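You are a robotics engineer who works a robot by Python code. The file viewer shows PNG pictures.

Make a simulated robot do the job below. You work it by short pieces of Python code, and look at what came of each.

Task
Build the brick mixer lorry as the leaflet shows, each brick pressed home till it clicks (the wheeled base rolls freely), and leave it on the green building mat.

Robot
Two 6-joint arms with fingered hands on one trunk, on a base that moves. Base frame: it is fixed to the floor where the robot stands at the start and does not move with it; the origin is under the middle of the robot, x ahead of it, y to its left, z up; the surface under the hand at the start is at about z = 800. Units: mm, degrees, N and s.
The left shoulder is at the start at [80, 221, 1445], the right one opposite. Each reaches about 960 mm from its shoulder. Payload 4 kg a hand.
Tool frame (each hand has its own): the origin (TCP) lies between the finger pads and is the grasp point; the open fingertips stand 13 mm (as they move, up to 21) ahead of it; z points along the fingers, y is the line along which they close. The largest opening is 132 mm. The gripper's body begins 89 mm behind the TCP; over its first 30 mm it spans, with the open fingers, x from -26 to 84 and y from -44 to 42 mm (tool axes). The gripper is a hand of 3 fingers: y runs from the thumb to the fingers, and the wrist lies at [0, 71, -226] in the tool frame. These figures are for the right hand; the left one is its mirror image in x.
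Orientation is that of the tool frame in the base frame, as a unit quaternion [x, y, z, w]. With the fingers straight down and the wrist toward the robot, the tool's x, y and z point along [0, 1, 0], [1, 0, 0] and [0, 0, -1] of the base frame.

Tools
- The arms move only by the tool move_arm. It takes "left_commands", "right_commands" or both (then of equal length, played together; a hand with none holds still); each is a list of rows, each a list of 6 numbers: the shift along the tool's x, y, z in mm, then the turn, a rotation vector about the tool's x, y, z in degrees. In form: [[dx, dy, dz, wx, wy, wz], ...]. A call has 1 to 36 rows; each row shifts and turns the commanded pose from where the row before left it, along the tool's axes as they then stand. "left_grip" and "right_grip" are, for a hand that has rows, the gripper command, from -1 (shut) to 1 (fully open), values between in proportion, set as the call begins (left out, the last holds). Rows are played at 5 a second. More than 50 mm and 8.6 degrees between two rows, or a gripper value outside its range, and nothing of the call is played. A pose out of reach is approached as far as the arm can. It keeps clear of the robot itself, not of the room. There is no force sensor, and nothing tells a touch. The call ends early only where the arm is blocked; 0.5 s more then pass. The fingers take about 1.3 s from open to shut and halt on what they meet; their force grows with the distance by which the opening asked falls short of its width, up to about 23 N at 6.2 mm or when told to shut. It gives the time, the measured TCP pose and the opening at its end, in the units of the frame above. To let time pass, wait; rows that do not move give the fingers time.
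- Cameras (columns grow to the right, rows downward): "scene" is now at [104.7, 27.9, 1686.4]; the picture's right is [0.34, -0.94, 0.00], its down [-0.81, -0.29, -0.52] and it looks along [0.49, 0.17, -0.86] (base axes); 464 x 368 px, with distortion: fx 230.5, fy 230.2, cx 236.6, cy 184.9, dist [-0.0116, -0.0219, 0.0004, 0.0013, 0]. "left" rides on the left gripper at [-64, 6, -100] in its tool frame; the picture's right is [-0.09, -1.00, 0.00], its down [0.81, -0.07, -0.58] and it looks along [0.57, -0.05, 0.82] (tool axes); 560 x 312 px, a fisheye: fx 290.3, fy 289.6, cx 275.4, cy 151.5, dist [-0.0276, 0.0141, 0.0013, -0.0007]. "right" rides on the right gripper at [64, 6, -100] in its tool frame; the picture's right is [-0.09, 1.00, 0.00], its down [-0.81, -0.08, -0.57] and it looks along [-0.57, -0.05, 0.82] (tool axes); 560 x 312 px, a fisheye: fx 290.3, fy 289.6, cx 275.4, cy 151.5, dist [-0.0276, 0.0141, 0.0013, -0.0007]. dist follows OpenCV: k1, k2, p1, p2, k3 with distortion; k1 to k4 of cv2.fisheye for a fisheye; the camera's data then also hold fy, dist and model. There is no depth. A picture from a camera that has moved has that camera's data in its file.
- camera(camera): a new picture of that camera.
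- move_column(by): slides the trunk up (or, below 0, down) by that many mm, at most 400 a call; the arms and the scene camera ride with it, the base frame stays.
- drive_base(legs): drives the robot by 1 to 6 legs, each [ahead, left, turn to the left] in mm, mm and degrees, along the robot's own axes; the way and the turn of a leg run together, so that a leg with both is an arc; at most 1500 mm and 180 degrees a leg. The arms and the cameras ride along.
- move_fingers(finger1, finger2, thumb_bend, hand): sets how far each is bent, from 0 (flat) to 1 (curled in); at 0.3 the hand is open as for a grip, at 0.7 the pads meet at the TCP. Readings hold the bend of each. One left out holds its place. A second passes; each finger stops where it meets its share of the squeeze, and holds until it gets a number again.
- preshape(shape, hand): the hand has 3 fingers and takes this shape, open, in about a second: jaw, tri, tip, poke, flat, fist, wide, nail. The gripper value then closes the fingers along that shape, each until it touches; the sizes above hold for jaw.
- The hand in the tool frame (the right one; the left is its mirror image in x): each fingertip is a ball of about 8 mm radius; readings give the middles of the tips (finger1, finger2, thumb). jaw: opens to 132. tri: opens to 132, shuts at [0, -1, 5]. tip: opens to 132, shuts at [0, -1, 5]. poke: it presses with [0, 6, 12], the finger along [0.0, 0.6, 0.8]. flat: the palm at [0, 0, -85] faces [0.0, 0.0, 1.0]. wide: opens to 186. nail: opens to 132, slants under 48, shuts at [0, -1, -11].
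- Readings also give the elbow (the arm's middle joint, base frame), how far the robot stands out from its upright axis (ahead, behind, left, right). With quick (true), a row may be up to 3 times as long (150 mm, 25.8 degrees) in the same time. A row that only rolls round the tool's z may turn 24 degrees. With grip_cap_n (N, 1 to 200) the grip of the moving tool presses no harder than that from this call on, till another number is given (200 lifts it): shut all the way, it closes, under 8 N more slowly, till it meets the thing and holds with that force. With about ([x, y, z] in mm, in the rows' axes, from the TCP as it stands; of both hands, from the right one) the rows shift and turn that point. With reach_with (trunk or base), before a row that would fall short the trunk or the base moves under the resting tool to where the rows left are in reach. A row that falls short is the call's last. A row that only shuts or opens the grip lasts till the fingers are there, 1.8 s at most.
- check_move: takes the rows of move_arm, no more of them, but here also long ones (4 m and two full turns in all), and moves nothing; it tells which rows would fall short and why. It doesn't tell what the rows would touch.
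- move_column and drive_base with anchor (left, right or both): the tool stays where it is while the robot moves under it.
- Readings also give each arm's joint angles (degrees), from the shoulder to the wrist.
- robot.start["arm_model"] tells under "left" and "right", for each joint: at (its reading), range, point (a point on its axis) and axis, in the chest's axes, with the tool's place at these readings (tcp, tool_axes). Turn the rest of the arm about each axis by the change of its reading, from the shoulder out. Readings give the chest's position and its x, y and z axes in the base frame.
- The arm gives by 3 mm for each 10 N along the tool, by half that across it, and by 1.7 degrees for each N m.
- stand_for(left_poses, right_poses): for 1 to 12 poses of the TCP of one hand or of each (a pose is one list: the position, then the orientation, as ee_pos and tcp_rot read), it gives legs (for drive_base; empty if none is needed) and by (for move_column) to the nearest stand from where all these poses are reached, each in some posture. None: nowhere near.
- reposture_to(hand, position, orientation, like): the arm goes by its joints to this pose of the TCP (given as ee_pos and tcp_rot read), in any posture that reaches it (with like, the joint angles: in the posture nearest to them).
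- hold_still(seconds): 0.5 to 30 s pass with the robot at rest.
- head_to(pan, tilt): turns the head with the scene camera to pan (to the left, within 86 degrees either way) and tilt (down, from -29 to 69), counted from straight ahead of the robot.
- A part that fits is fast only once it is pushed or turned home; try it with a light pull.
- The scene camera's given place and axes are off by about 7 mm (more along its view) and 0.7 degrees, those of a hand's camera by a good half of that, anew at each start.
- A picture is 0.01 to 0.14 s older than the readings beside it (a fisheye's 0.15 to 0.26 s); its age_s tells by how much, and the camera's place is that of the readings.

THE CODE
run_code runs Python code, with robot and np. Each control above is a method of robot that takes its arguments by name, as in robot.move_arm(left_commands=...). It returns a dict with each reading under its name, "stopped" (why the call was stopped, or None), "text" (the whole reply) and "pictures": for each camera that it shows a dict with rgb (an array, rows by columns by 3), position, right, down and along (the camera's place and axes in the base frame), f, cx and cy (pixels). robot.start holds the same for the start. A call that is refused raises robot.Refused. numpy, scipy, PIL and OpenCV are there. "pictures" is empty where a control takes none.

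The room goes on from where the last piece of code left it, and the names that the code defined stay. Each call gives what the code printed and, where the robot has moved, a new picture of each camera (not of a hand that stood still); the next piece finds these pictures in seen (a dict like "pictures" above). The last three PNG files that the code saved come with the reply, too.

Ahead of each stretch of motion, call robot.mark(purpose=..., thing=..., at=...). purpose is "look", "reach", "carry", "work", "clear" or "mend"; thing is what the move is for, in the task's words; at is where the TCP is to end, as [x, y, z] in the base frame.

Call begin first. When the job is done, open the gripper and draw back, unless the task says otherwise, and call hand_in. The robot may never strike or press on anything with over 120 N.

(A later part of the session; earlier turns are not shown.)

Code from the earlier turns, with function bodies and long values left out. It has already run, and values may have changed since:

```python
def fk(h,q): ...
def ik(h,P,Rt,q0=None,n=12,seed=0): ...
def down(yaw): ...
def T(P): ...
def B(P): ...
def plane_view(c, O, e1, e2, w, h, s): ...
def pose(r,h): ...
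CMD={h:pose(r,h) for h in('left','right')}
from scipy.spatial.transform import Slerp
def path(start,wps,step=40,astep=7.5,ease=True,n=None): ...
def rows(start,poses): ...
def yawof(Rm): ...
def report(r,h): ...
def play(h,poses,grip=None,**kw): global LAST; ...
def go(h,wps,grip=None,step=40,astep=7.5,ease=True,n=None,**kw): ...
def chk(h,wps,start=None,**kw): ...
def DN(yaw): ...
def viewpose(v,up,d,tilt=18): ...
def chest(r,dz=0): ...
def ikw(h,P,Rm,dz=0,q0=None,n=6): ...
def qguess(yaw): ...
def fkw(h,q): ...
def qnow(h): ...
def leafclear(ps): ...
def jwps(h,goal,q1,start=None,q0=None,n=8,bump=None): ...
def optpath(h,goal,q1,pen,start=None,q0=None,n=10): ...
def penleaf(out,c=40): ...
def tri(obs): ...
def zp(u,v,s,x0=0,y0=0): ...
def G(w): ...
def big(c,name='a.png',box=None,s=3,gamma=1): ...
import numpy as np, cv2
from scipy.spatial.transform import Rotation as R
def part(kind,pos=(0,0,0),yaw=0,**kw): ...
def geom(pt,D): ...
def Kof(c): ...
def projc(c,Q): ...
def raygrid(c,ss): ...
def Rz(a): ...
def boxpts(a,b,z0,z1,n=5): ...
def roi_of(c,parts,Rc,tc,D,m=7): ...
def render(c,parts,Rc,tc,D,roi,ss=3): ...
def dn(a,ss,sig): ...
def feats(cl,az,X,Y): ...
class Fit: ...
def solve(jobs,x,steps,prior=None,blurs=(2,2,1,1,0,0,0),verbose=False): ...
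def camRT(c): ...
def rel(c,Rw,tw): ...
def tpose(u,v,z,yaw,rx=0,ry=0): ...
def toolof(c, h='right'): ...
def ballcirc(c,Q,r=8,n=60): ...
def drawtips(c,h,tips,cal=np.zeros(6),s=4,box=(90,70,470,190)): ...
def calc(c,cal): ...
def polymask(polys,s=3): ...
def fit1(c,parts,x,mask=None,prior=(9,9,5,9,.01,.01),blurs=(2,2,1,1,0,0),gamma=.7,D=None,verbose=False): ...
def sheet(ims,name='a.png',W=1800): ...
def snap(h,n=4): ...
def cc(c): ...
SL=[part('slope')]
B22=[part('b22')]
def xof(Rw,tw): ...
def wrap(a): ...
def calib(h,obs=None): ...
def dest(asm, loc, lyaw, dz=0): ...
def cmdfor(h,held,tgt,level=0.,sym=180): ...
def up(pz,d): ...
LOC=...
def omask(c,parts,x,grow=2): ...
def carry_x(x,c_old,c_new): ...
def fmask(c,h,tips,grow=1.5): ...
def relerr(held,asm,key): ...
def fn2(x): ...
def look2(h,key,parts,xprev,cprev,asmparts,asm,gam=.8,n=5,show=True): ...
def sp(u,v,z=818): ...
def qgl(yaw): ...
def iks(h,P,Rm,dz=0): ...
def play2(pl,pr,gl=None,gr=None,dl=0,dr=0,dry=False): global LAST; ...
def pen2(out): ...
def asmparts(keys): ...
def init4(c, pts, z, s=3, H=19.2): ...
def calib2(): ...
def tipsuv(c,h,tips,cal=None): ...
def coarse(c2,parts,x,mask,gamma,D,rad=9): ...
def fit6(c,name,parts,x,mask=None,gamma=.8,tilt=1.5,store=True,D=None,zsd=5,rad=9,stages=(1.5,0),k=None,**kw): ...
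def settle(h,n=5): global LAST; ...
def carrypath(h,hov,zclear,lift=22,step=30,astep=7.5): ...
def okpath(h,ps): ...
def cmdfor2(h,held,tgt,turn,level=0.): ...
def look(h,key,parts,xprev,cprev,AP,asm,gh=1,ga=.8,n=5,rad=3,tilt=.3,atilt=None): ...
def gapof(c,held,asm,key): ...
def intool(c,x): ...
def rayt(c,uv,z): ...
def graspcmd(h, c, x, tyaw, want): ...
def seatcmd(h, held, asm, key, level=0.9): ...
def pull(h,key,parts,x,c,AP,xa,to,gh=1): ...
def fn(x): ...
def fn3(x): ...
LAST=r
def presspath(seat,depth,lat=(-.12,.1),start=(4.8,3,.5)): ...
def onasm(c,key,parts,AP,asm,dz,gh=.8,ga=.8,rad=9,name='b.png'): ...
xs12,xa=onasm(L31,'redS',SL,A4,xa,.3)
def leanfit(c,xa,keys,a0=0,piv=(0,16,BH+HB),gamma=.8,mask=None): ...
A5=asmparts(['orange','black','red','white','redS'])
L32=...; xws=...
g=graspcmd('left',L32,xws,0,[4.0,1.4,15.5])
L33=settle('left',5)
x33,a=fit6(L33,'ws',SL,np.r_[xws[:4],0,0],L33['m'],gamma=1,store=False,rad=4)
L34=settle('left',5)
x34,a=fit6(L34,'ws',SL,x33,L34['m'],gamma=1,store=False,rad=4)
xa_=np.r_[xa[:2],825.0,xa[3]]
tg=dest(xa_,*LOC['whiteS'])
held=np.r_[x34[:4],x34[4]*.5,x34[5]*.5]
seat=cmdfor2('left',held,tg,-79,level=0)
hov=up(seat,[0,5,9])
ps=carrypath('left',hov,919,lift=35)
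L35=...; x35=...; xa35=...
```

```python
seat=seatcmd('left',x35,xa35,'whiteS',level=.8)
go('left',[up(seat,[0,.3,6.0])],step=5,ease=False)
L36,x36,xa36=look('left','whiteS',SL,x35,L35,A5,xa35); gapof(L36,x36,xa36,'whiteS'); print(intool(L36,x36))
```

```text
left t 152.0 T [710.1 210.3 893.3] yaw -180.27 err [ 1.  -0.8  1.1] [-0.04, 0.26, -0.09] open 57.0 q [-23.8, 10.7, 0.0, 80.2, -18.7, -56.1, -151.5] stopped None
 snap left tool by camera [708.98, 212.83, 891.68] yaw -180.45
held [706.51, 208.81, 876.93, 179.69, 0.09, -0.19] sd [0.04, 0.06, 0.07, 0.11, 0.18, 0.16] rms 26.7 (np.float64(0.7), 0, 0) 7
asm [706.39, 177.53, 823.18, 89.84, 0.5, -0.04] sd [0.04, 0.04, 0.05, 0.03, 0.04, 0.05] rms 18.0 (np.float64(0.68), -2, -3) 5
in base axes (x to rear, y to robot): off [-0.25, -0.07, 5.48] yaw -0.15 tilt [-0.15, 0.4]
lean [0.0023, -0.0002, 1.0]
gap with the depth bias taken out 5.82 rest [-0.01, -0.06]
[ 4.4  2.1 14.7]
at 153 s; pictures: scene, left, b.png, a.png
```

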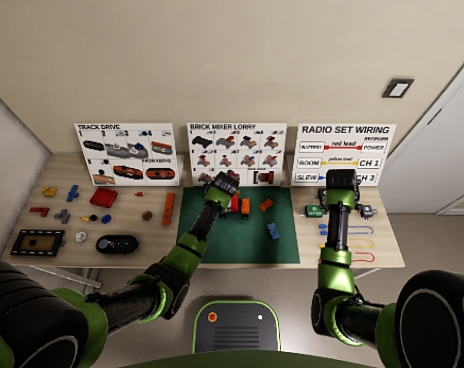

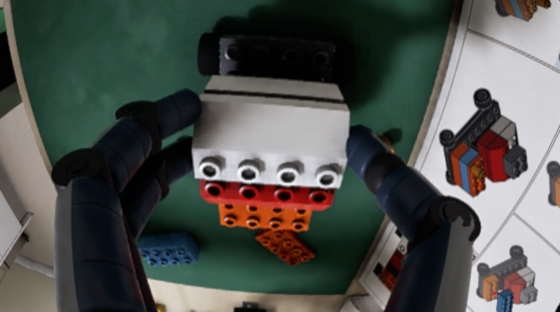

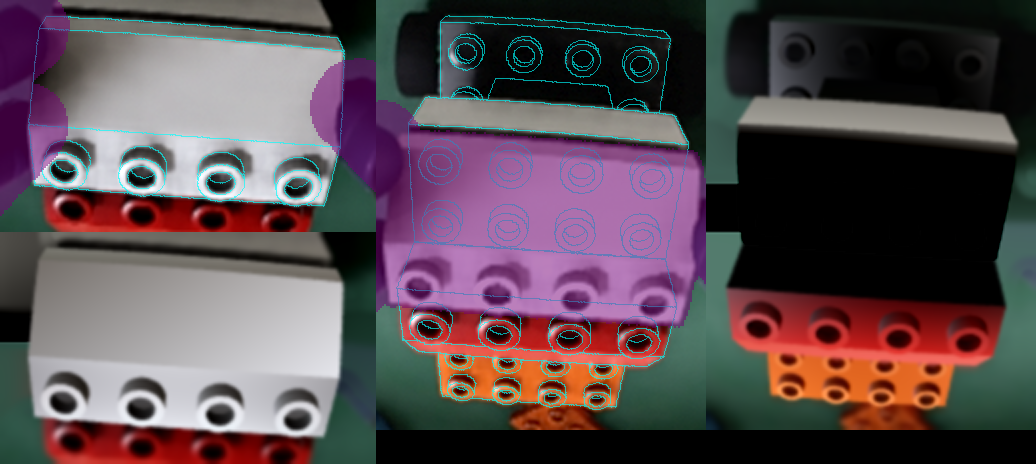

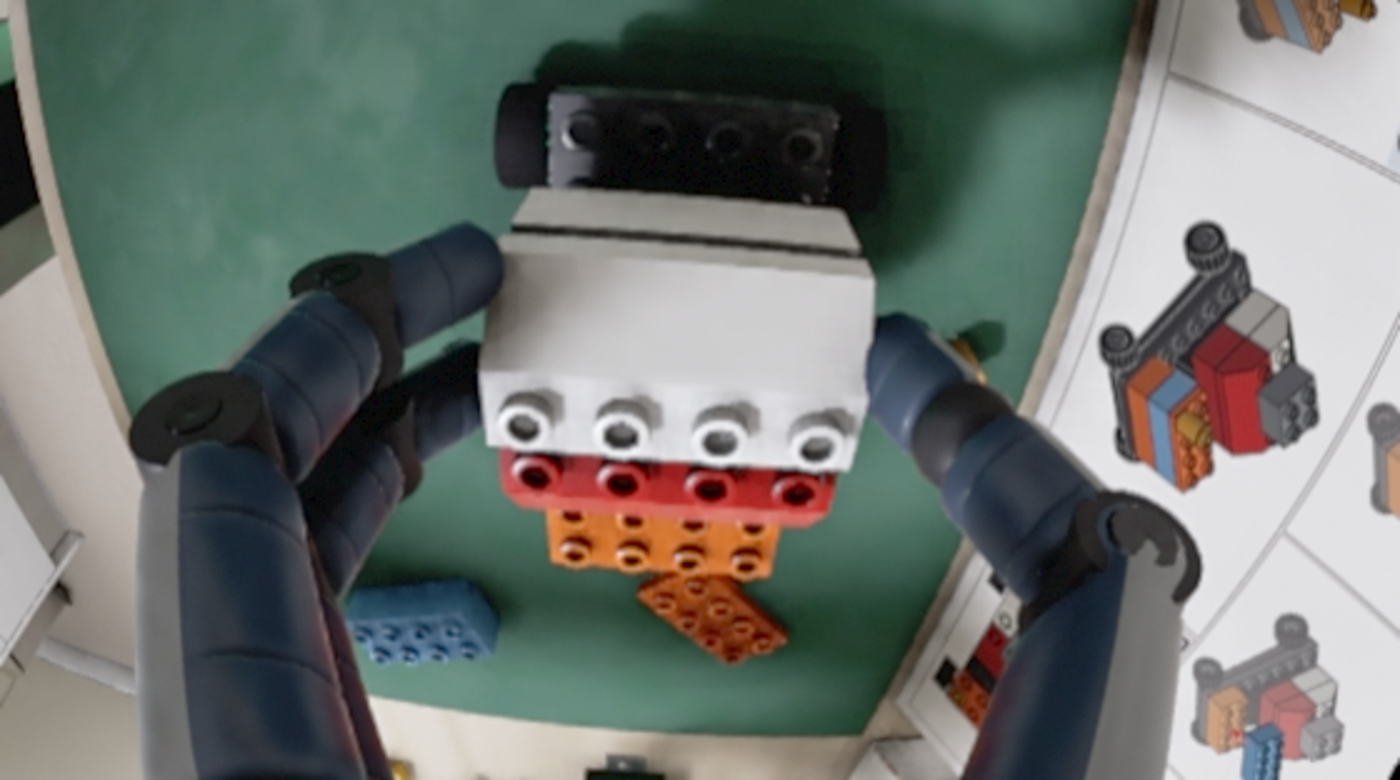

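```python
seat=up(CMD['left'],[0,-.1,-5.8])
robot.mark(purpose='work',thing='white slope brick',at=seat[0].tolist())
play('left',presspath(seat,17,lat=(-.2,.12),start=(4.3,2.6,.5)))
L37,x37,xa37=look('left','whiteS',SL,x36,L36,A5,xa36,rad=9); gapof(L37,x37,xa37,'whiteS'); print(intool(L37,x37),LAST['left_fingertips'])
```

```text
left t 154.7 T [709.9 211.1 884.2] yaw -180.28 err [ 4.2 -2.  14.8] [-0.19, -0.46, -0.09] open 58.0 q [-23.7, 10.9, 0.0, 77.9, -19.2, -53.6, -150.5] stopped None
 snap left tool by camera [709.17, 212.01, 883.21] yaw -180.43
held [706.26, 207.99, 871.66, 179.74, -0.5, -0.45] sd [0.03, 0.07, 0.07, 0.1, 0.18, 0.12] rms 25.8 (np.float64(0.62), -1, 4) 9
asm [706.07, 176.58, 823.61, 89.76, 0.25, -0.1] sd [0.03, 0.03, 0.04, 0.03, 0.03, 0.04] rms 18.7 (np.float64(0.73), -1, 2) 3
in base axes (x to rear, y to robot): off [-0.37, -0.14, -0.09] yaw -0.01 tilt [-0.35, 0.75]
lean [-0.0005, -0.0009, 1.0]
gap with the depth bias taken out 0.41 rest [-0.02, -0.13]
[ 4.2  2.8 11.5] [[-12.6, 37.6, 5.6], [11.8, 38.6, 3.3], [-0.9, -36.7, 3.6]]
at 155 s; pictures: scene, left, b.png, a.png
```

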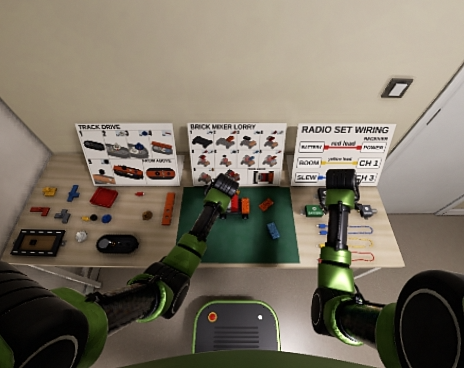

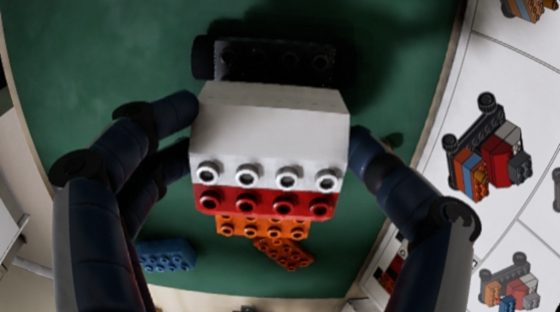

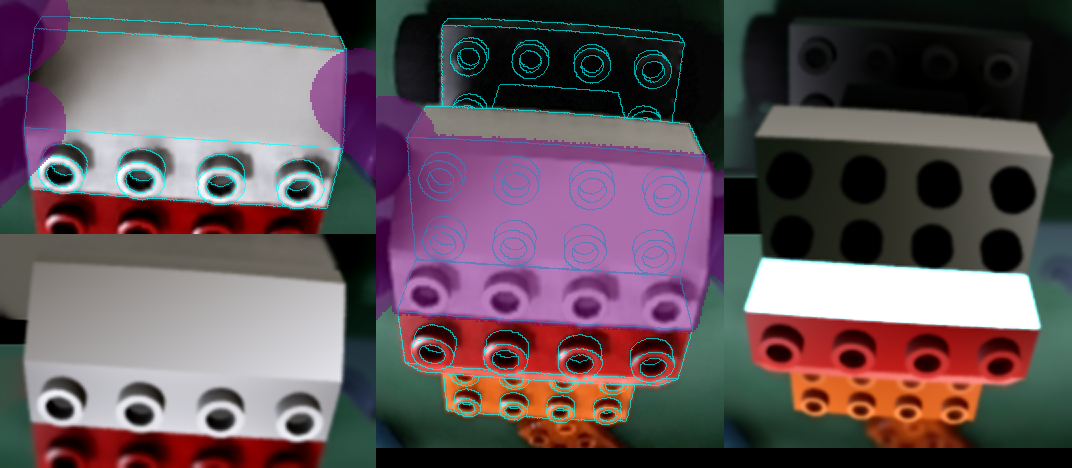

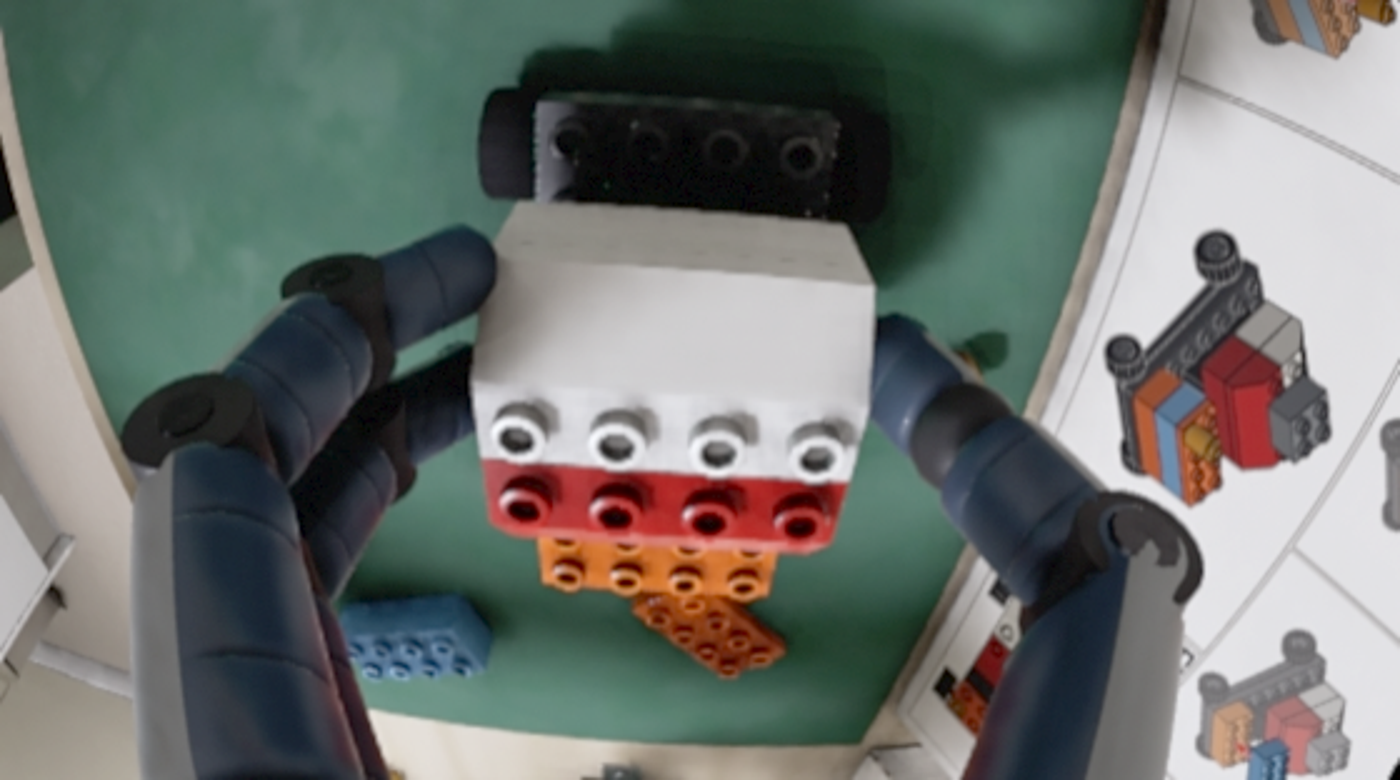

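```python
L38,x38,xa38=pull('left','whiteS',SL,x37,L37,A5,xa37,up(seat,[0,0,0.8])); print(intool(L38,x38),LAST['chest axes'][2]); big(L38,gamma=.6,s=2.5)
```

```text
left t 156.3 T [710.2 212.8 885.4] yaw -180.43 err [ 1.2  1.9 -1.8] [0.02, 0.01, -0.25] open 58.0 q [-23.7, 10.7, 0.0, 79.1, -18.9, -54.9, -151.1] stopped None
 snap left tool by camera [709.11, 214.04, 886.19] yaw -180.27
held [706.41, 210.12, 873.07, 180.03, 0.02, -0.11] sd [0.04, 0.07, 0.07, 0.13, 0.19, 0.17] rms 27.7 (np.float64(0.65), 1, -2) 9
asm [706.06, 179.22, 824.72, 89.99, 0.77, 0.26] sd [0.04, 0.04, 0.04, 0.03, 0.03, 0.05] rms 20.7 (np.float64(0.74), 1, -5) 5
in base axes (x to rear, y to robot): off [-0.45, -0.12, -0.07] yaw 0.04 tilt [-0.38, 0.76]
gap with the depth bias taken out 0.53 rest [-0.02, -0.12]
[ 4.2  2.4 13.1] [0.0024, -0.0002, 1.0]
at 157 s; pictures: scene, b.png, a.png
```

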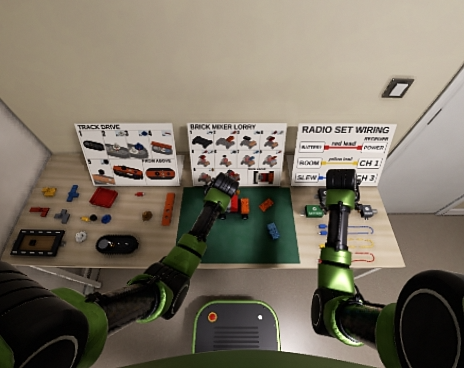

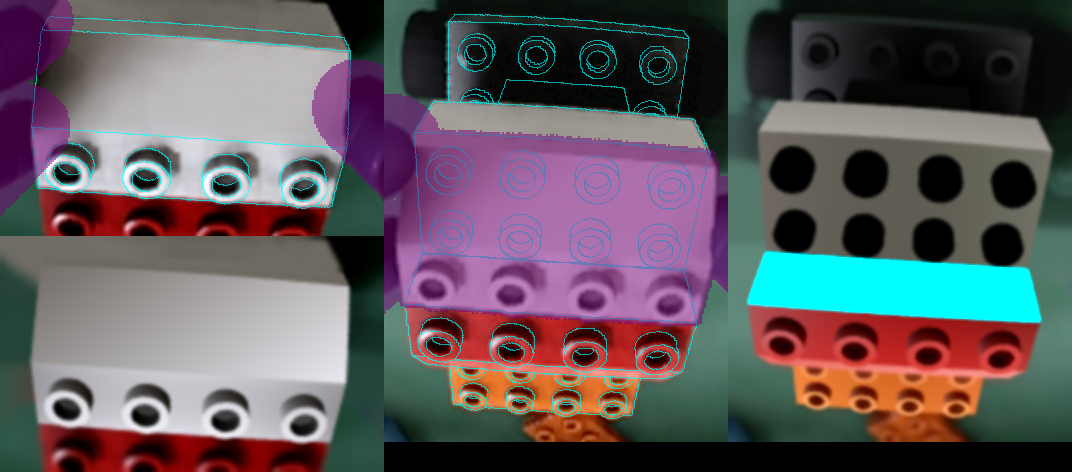

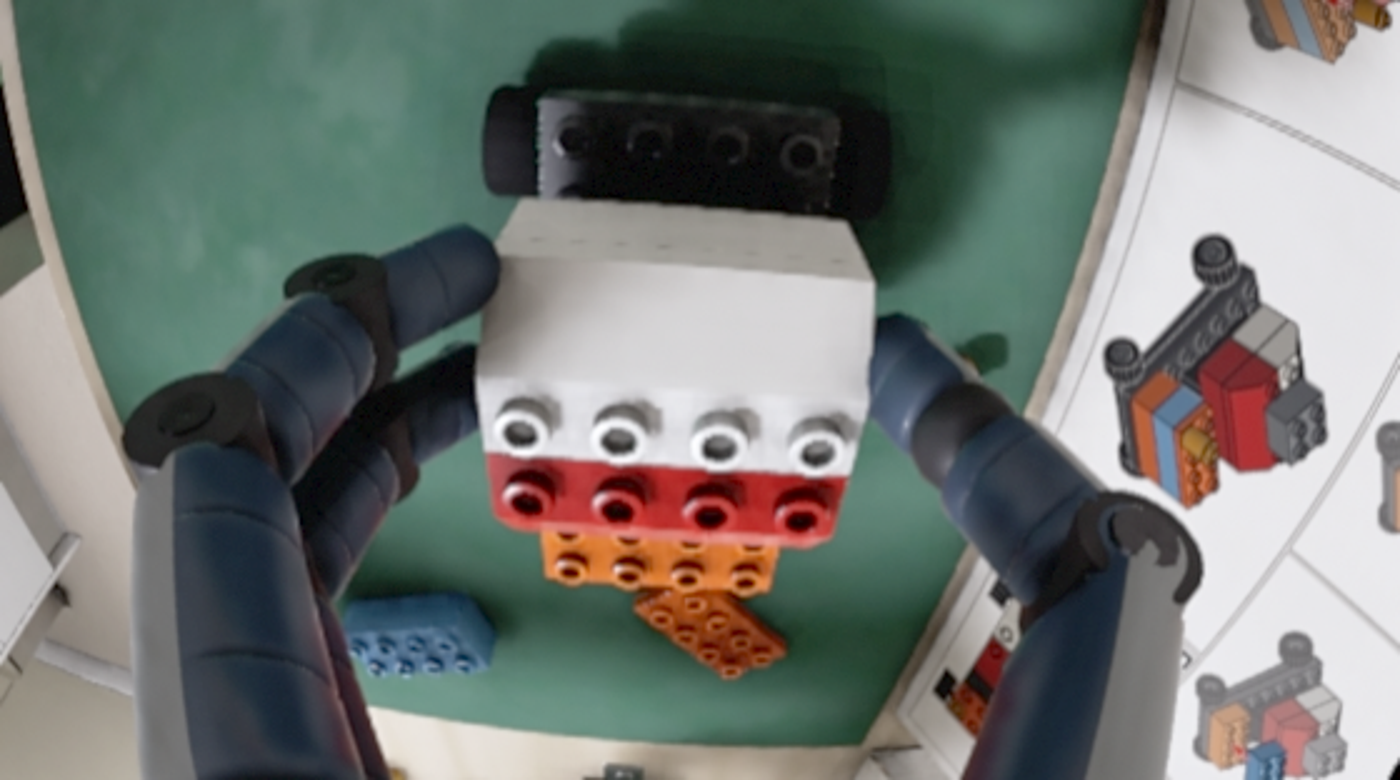

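```python
for P_,yw in (([524,335.5,870],276.5),([524,335.5,824],276.5),([707,194,913],270),([707,194,895],270),([707,194,913],180),([606,13,824],199),([606,13,870],199),([707,130,875],180)):
    q=iks('left',B(P_),DN(yw)); print(P_,yw,None if q is None else np.round(q))
ps=path(up(seat,-1),[up(seat,[0,3,28]),(B([660,250,925]),DN(200)),(B([560,320,900]),DN(262)),(B([524,335.5,868]),DN(276.5))],step=35); okpath('left',ps)
print([ (np.round(T(p[0])).tolist(),round(yawof(p[1]))) for p in ps])
```

```text
[524, 335.5, 870] 276.5 [ -22.   -8.    0.   97.  -36. -107.  -67.]
[524, 335.5, 824] 276.5 [ -22.   -7.    0.   88.  -35. -101.  -63.]
[707, 194, 913] 270 [ -29.   28.    0.   58.  -35. -105.  -65.]
[707, 194, 895] 270 [ -29.   29.    0.   54.  -35. -102.  -63.]
[707, 194, 913] 180 [ -25.   11.    0.   83.  -19.  -58. -150.]
[606, 13, 824] 199 [-52.  24.   0.  48. -42. -64. -93.]
[606, 13, 870] 199 [ -52.   21.    0.   61.  -40.  -72. -100.]
[707, 130, 875] 180 [ -32.   17.    0.   68.  -25.  -52. -138.]
16 rows; bad [] J6 min -107.0 J7 max 153.0
[([709.0, 213.0, 908.0], -180), ([704.0, 219.0, 919.0], -176), ([685.0, 233.0, 923.0], -169), ([664.0, 247.0, 925.0], -162), ([651.0, 257.0, 925.0], -155), ([639.0, 266.0, 924.0], -148), ([628.0, 274.0, 923.0], -141), ([618.0, 282.0, 921.0], -135), ([609.0, 289.0, 918.0], -128), ([599.0, 296.0, 915.0], -121), ([589.0, 303.0, 911.0], -114), ([578.0, 310.0, 907.0], -107), ([565.0, 317.0, 902.0], -101), ([550.0, 325.0, 894.0], -94), ([533.0, 332.0, 877.0], -87), ([524.0, 336.0, 868.0], -83)]
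at 157 s; pictures: none, as the robot has not moved
```

```python
robot.mark(purpose='clear',thing='white slope brick',at=up(seat,28)[0].tolist())
play('left',[up(seat,[0,0,-1.0])])
play('left',[CMD['left']],grip=G(77))
hv=(B([524,335.5,868]),DN(276.5))
robot.mark(purpose='reach',thing='grey 2x2 brick',at=B([524,335.5,824]).tolist())
go('left',[up(seat,[0,3,30]),(B([660,250,928]),DN(200)),(B([560,320,900]),DN(262)),hv],step=35)
L39=settle('left',5)
xg,a=fit6(L39,'grey',B22,[524,335.5,802,6.5],L39['m'],gamma=.7,store=False,rad=14); print(intool(L39,xg))
sheet([a],'b.png'); big(L39,'a.png',s=2.5,gamma=.7)
```

```text
left t 157.3 T [710.  212.4 884.9] yaw -180.43 err [ 1.   1.4 -0.5] [0.02, 0.01, -0.25] open 58.0 q [-23.8, 10.8, 0.0, 78.8, -19.0, -54.9, -150.9] stopped None
left t 158.7 T [710.5 213.1 885.6] yaw -180.43 err [1.4 2.1 0.2] [0.1, 0.08, -0.25] open 76.4 q [-23.7, 10.8, 0.0, 78.7, -18.9, -54.8, -151.1] stopped None
left t 162.6 T [523.4 336.2 867.5] yaw -83.42 err [-0.6  0.7 -0.5] [-0.12, -0.11, 0.08] open 77.3 q [-21.9, -8.5, 0.0, 97.2, -35.9, -106.7, -66.5] stopped None
 snap left tool by camera [521.97, 338.26, 866.22] yaw -83.50
grey [522.86, 334.85, 801.43, 6.2, 0.58, -0.58] sd [0.13, 0.1, 0.21, 0.13, 0.27, 0.25] rms 11.9 (np.float64(0.78), -1, -3) 7
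[ 0.5  3.1 64.8]
at 163 s; pictures: scene, left, b.png, a.png
```

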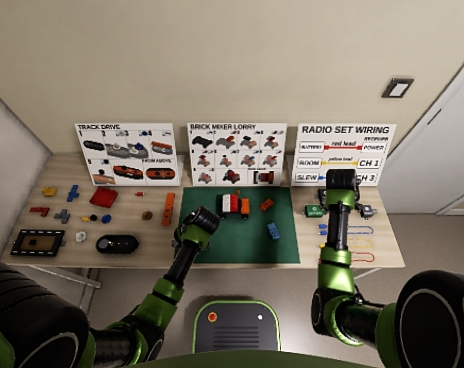

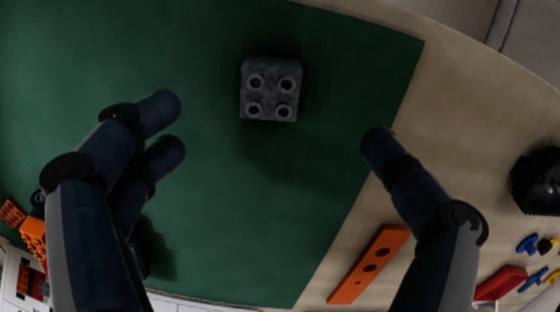

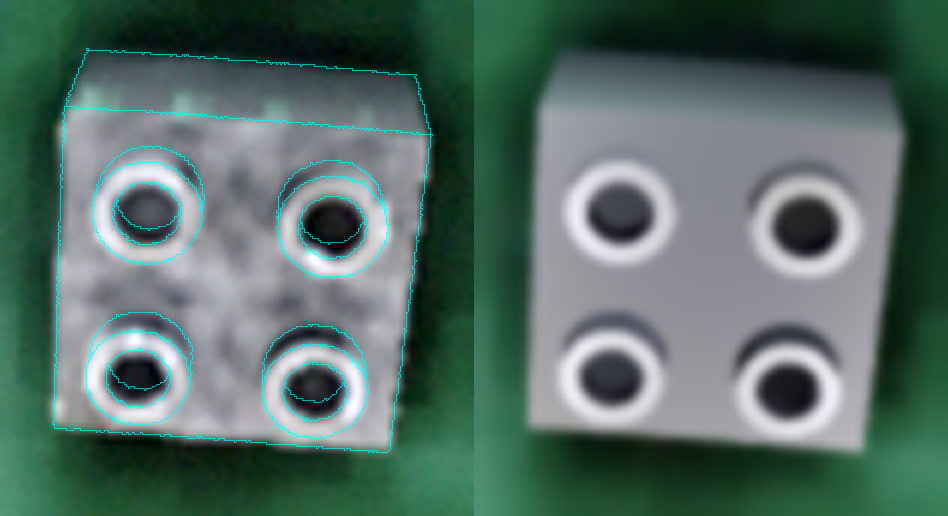

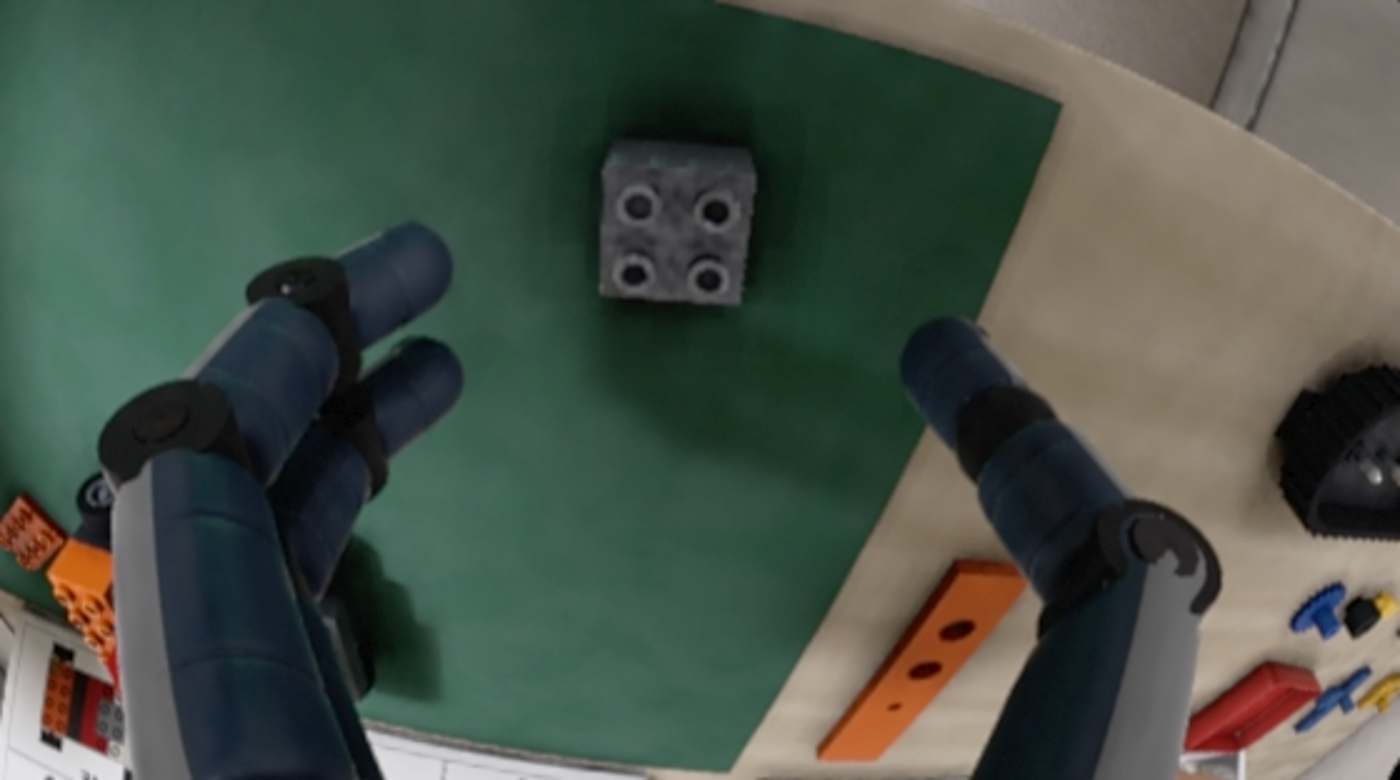

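```python
g=graspcmd('left',L39,xg,270,[1.8,1.4,21.0]); print(T(g[0]),yawof(g[1]))
go('left',[up(g,12),g],step=22,grip=G(46))
L40=settle('left',5)
x40,a=fit6(L40,'grey',B22,np.r_[xg[:4],0,0],L40['m'],gamma=.7,store=False,rad=6); it=intool(L40,x40); print(it)
if abs(it[0]-1.8)<1.3 and abs(it[1]-1.4)<2 and abs(it[2]-21)<1.3:
    play('left',[CMD['left']],grip=-1)
    L41=settle('left',5)
    x41,a=fit6(L41,'grey',B22,x40,L41['m'],gamma=.7,store=False,rad=6); print(intool(L41,x41),LAST['left_fingertips'])
    big(L41,'a.png',s=2.5,gamma=.7)
sheet([a],'b.png')
```

```text
[522.9 333.3 824.2] -83.80592400272107
left t 164.2 T [522.7 334.9 824.9] yaw -84.00 err [-0.2  1.6  0.7] [-0.23, 0.12, -0.2] open 43.5 q [-22.5, -7.3, 0.0, 88.7, -34.9, -100.9, -62.2] stopped None
 snap left tool by camera [521.23, 334.92, 824.8] yaw -83.92
grey [524.2, 334.0, 802.79, 6.18, 0.31, -0.36] sd [0.08, 0.06, 0.09, 0.08, 0.16, 0.14] rms 11.6 (np.float64(0.8), -3, 4) 5
[ 2.8  1.1 22. ]
left t 166.2 T [522.9 335.  825. ] yaw -84.00 err [-0.1  1.7  0.8] [-0.23, 0.12, -0.2] open 27.1 q [-22.4, -7.3, 0.0, 88.8, -34.9, -100.8, -62.2] stopped None
 snap left tool by camera [521.12, 334.94, 824.8] yaw -83.92
grey [524.68, 333.36, 803.23, 5.18, 2.79, -0.7] sd [0.1, 0.08, 0.12, 0.11, 0.2, 0.15] rms 11.3 (np.float64(0.68), -4, 1) 5
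[ 3.3  1.8 21.6] [[-11.5, 21.7, 5.3], [11.9, 21.8, 5.0], [-0.1, -20.0, 3.3]]
at 167 s; pictures: scene, left, a.png, b.png
```

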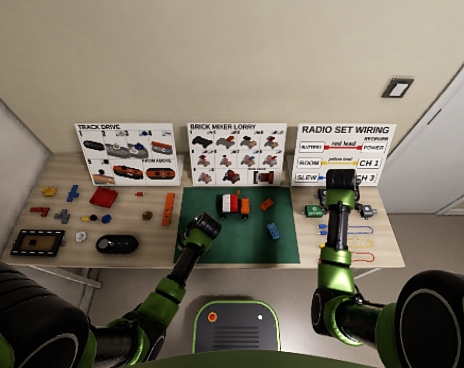

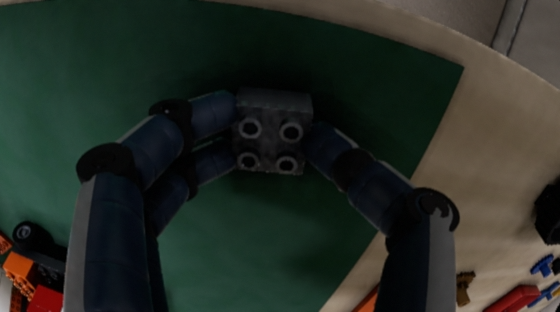

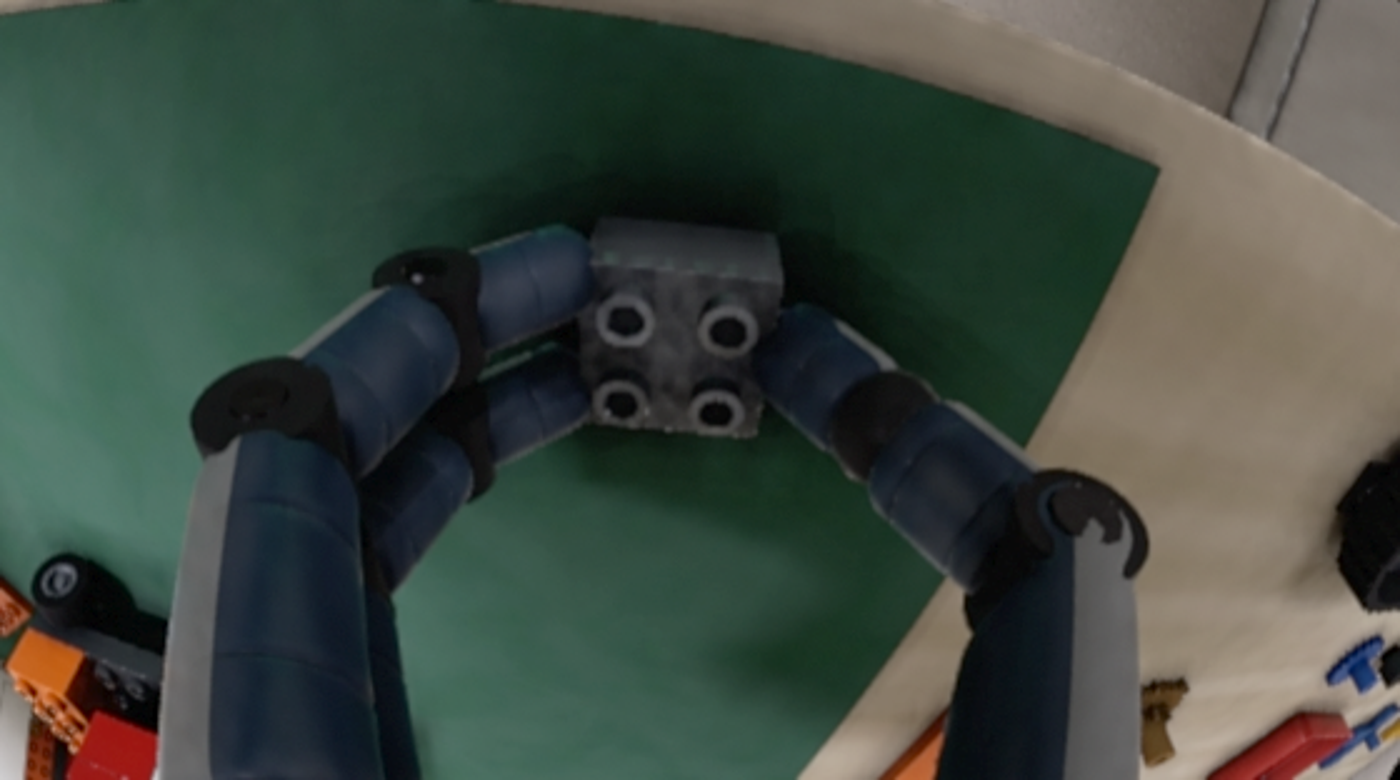

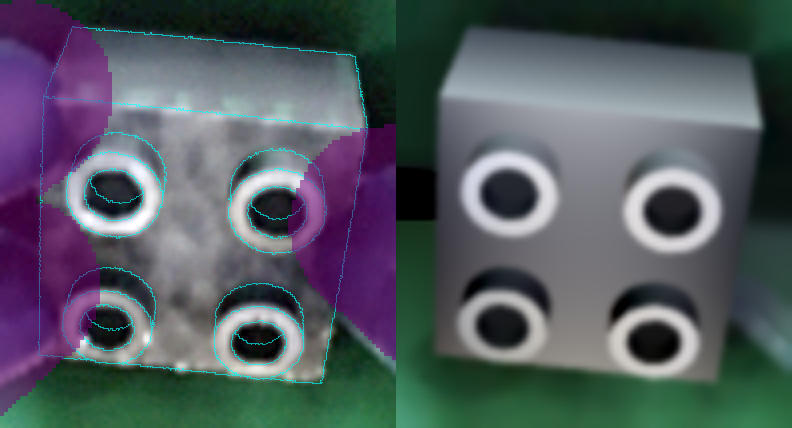

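```python
A6=asmparts(['orange','black','red','white','redS','whiteS'])
xa_=np.array([707.5,178,824.3,89.9])
tg=dest(xa_,*LOC['grey']); print(tg)
seat=cmdfor2('left',x41,np.r_[tg[:3],0],-5,level=.8); hov=up(seat,10); print(T(hov[0]),yawof(hov[1]))
c0=CMD['left']; sl=Slerp([0,1],R.from_matrix([c0[1],hov[1]]))
ps=path(c0,[up(c0,20),(B([570,298,900]),sl(.35).as_matrix()),(B([660,228,936]),sl(.85).as_matrix()),(hov[0]+B([-7,5,8]),hov[1]),hov],step=35)
if okpath('left',ps):
    robot.mark(purpose='carry',thing='grey 2x2 brick',at=seat[0].tolist())
    play('left',ps)
    L42,x42,xa42=look('left','grey',B22,x41,L41,A6,np.r_[xa_,0,0],gh=.7)
    print(intool(L42,x42)); gapof(L42,x42,xa42,'grey')
```

```text
[707.5 194.  891.5  89.9]
[706.1 194.9 922.5] -88.97322534290072
9 rows; bad [] J6 min -113.0 J7 max 71.0
left t 169.0 T [704.6 195.  924.5] yaw -88.94 err [-1.5  0.1  2. ] [-0.05, 0.22, 0.02] open 27.2 q [-28.0, 26.2, 0.0, 63.0, -33.7, -107.2, -66.4] stopped None
 snap left tool by camera [704.91, 196.29, 923.92] yaw -89.08
held [707.63, 193.63, 902.57, -0.0, 0.72, 0.25] sd [0.07, 0.07, 0.11, 0.09, 0.18, 0.13] rms 15.9 (np.float64(0.7), 0, 0) 10
asm [709.32, 178.42, 825.62, 89.76, 0.09, 0.06] sd [0.04, 0.03, 0.06, 0.03, 0.05, 0.07] rms 17.5 (np.float64(0.75), 0, 4) 4
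in base axes (x to rear, y to robot): off [-0.68, 1.84, 9.73] yaw 0.24 tilt [0.19, -0.63]
lean [0.0026, -0.0004, 1.0]
[ 3.   1.9 21.4]
gap with the depth bias taken out 6.97 rest [-0.67, 0.12]
at 170 s; pictures: scene, left, b.png, a.png
```

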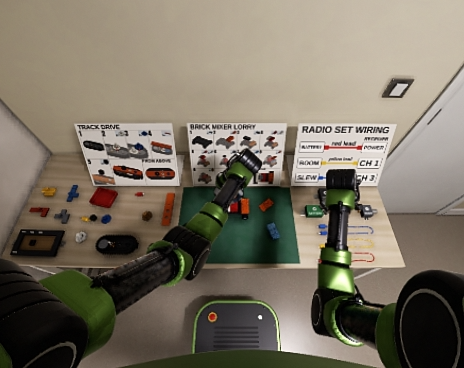

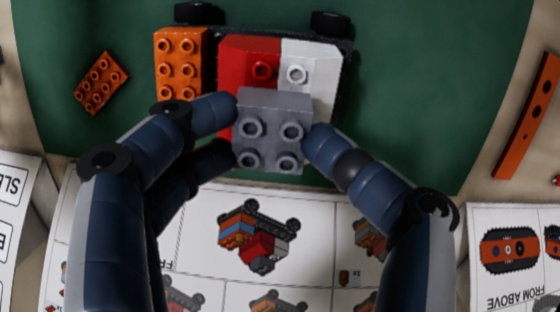

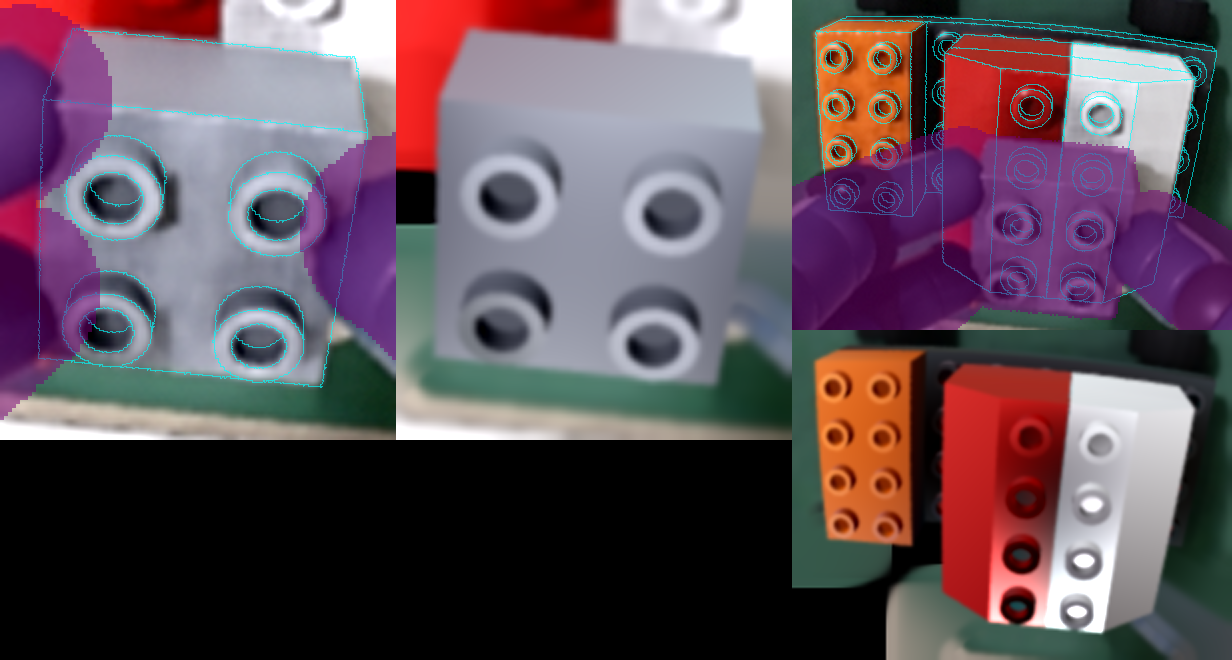

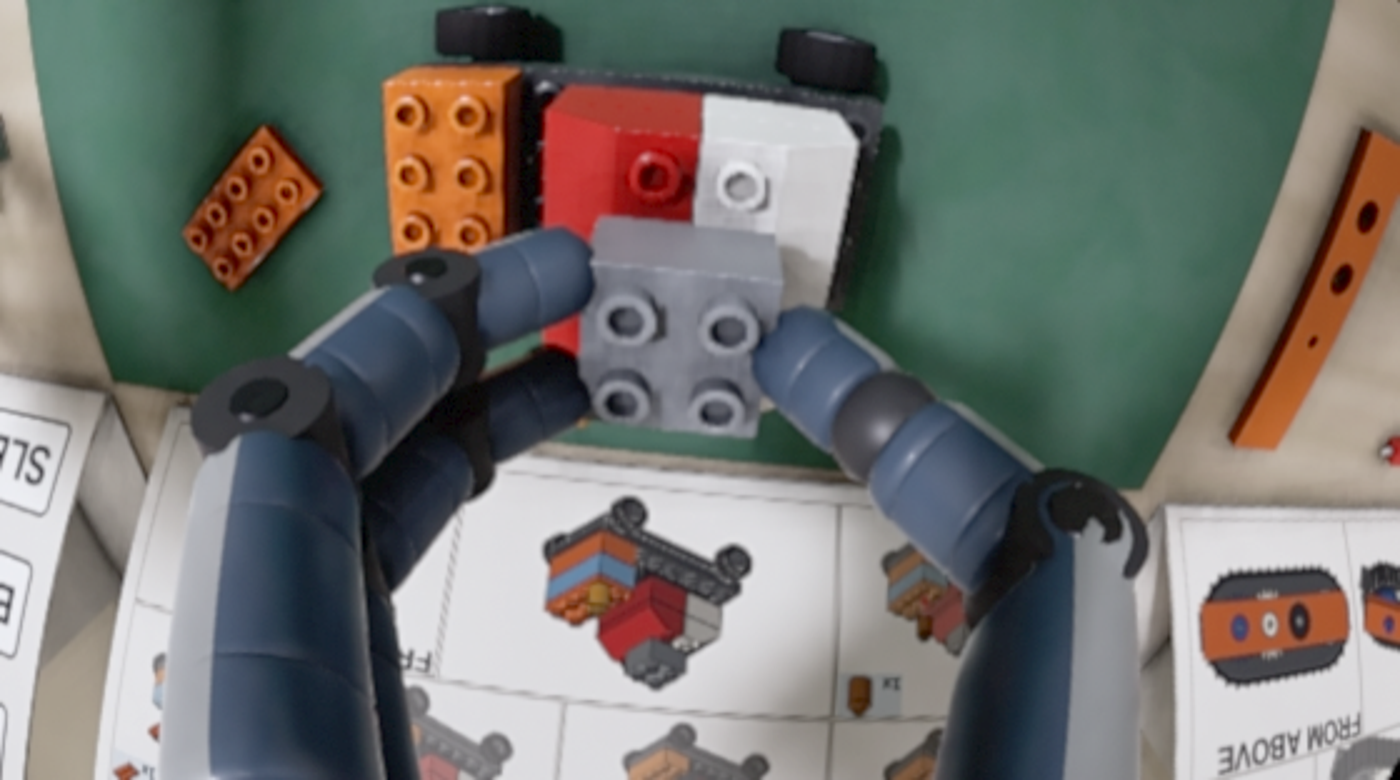

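```python
seat=seatcmd('left',x42,xa42,'grey',level=.7)
go('left',[up(seat,[.3,.1,5.8])],step=5,ease=False)
L43,x43,xa43=look('left','grey',B22,x42,L42,A6,xa42,gh=.7); gapof(L43,x43,xa43,'grey'); print(intool(L43,x43))
```

```text
left t 170.3 T [708.9 195.7 919.2] yaw -89.52 err [ 0.7 -0.1  0.7] [0.01, -0.09, -0.3] open 27.6 q [-27.8, 26.0, 0.0, 62.6, -33.4, -105.9, -66.4] stopped None
 snap left tool by camera [706.21, 196.22, 917.5] yaw -89.51
held [709.42, 193.57, 895.91, -0.02, 0.52, -0.64] sd [0.08, 0.08, 0.13, 0.1, 0.2, 0.14] rms 17.4 (np.float64(0.67), 0, 0) 5
asm [708.38, 177.41, 823.56, 89.87, 0.09, 0.08] sd [0.04, 0.03, 0.06, 0.03, 0.05, 0.07] rms 17.7 (np.float64(0.67), -2, -3) 4
in base axes (x to rear, y to robot): off [0.29, -0.9, 5.12] yaw 0.11 tilt [-0.72, -0.43]
lean [0.0025, -0.0004, 1.0]
gap with the depth bias taken out 6.43 rest [0.3, -0.06]
[ 3.4  1.6 21.7]
at 171 s; pictures: scene, left, b.png, a.png
```

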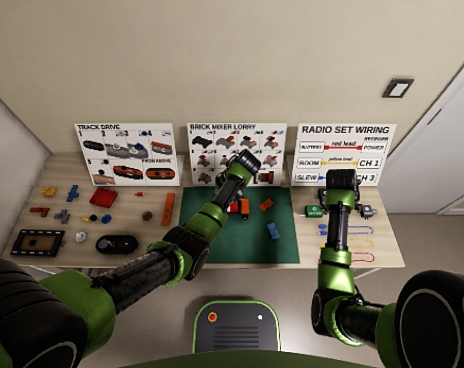

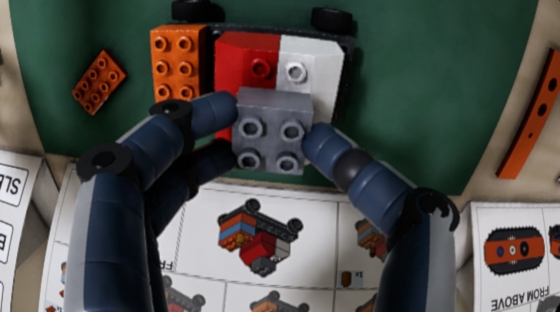

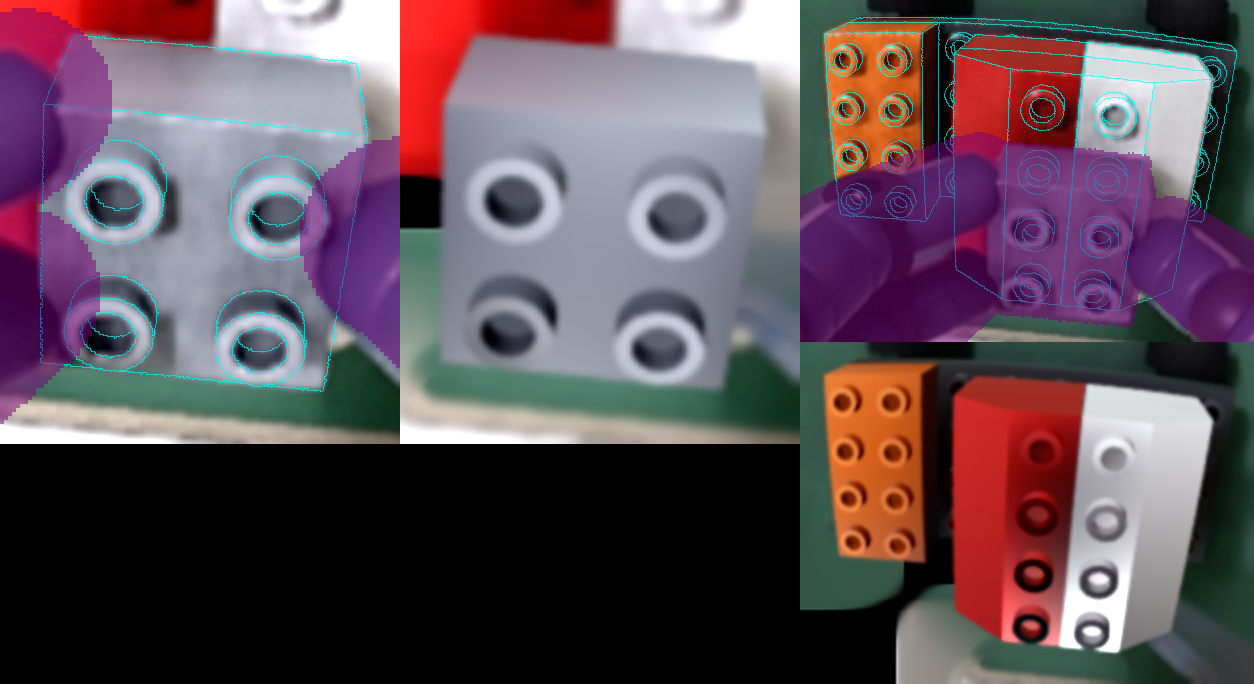

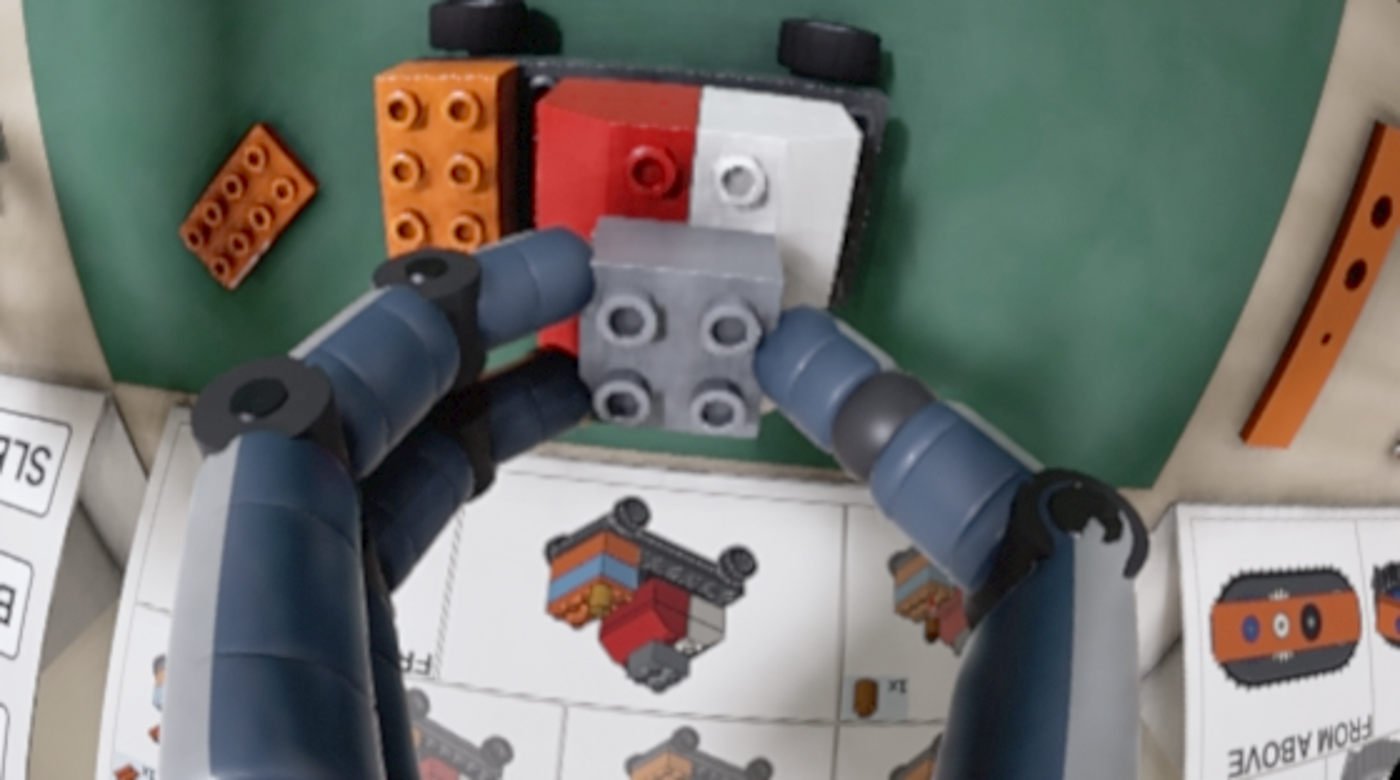

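```python
seat=up(CMD['left'],[-.45,-.1,-5.7])
robot.mark(purpose='work',thing='grey 2x2 brick',at=seat[0].tolist())
play('left',presspath(seat,13.5,lat=(-.2,.12),start=(4.6,2.8,.5)))
L44,x44,xa44=look('left','grey',B22,x43,L43,A6,xa43,gh=.7,rad=9); gapof(L44,x44,xa44,'grey'); print(intool(L44,x44),LAST['left_fingertips'])
```

```text
left t 172.6 T [707.  196.9 911.1] yaw -89.41 err [ 2.  -0.5 11.8] [-0.24, -0.41, -0.18] open 29.0 q [-27.7, 26.5, 0.0, 60.2, -33.2, -104.0, -65.1] stopped None
 snap left tool by camera [706.03, 195.2, 910.12] yaw -89.52
held [709.26, 191.42, 890.69, -0.26, -0.07, -0.68] sd [0.07, 0.07, 0.11, 0.11, 0.2, 0.15] rms 17.0 (np.float64(0.68), -3, 3) 7
asm [708.12, 175.63, 824.58, 89.89, 0.24, 0.1] sd [0.04, 0.03, 0.05, 0.03, 0.04, 0.06] rms 17.0 (np.float64(0.75), -4, 0) 3
in base axes (x to rear, y to robot): off [0.07, -1.0, -1.16] yaw -0.15 tilt [-0.78, 0.31]
lean [0.0001, -0.0009, 1.0]
gap with the depth bias taken out 0.25 rest [0.11, -0.07]
[ 3.2  2.8 19.6] [[-12.1, 22.6, 4.7], [12.1, 22.9, 4.5], [0.4, -19.9, 3.3]]
at 173 s; pictures: scene, left, b.png, a.png
```

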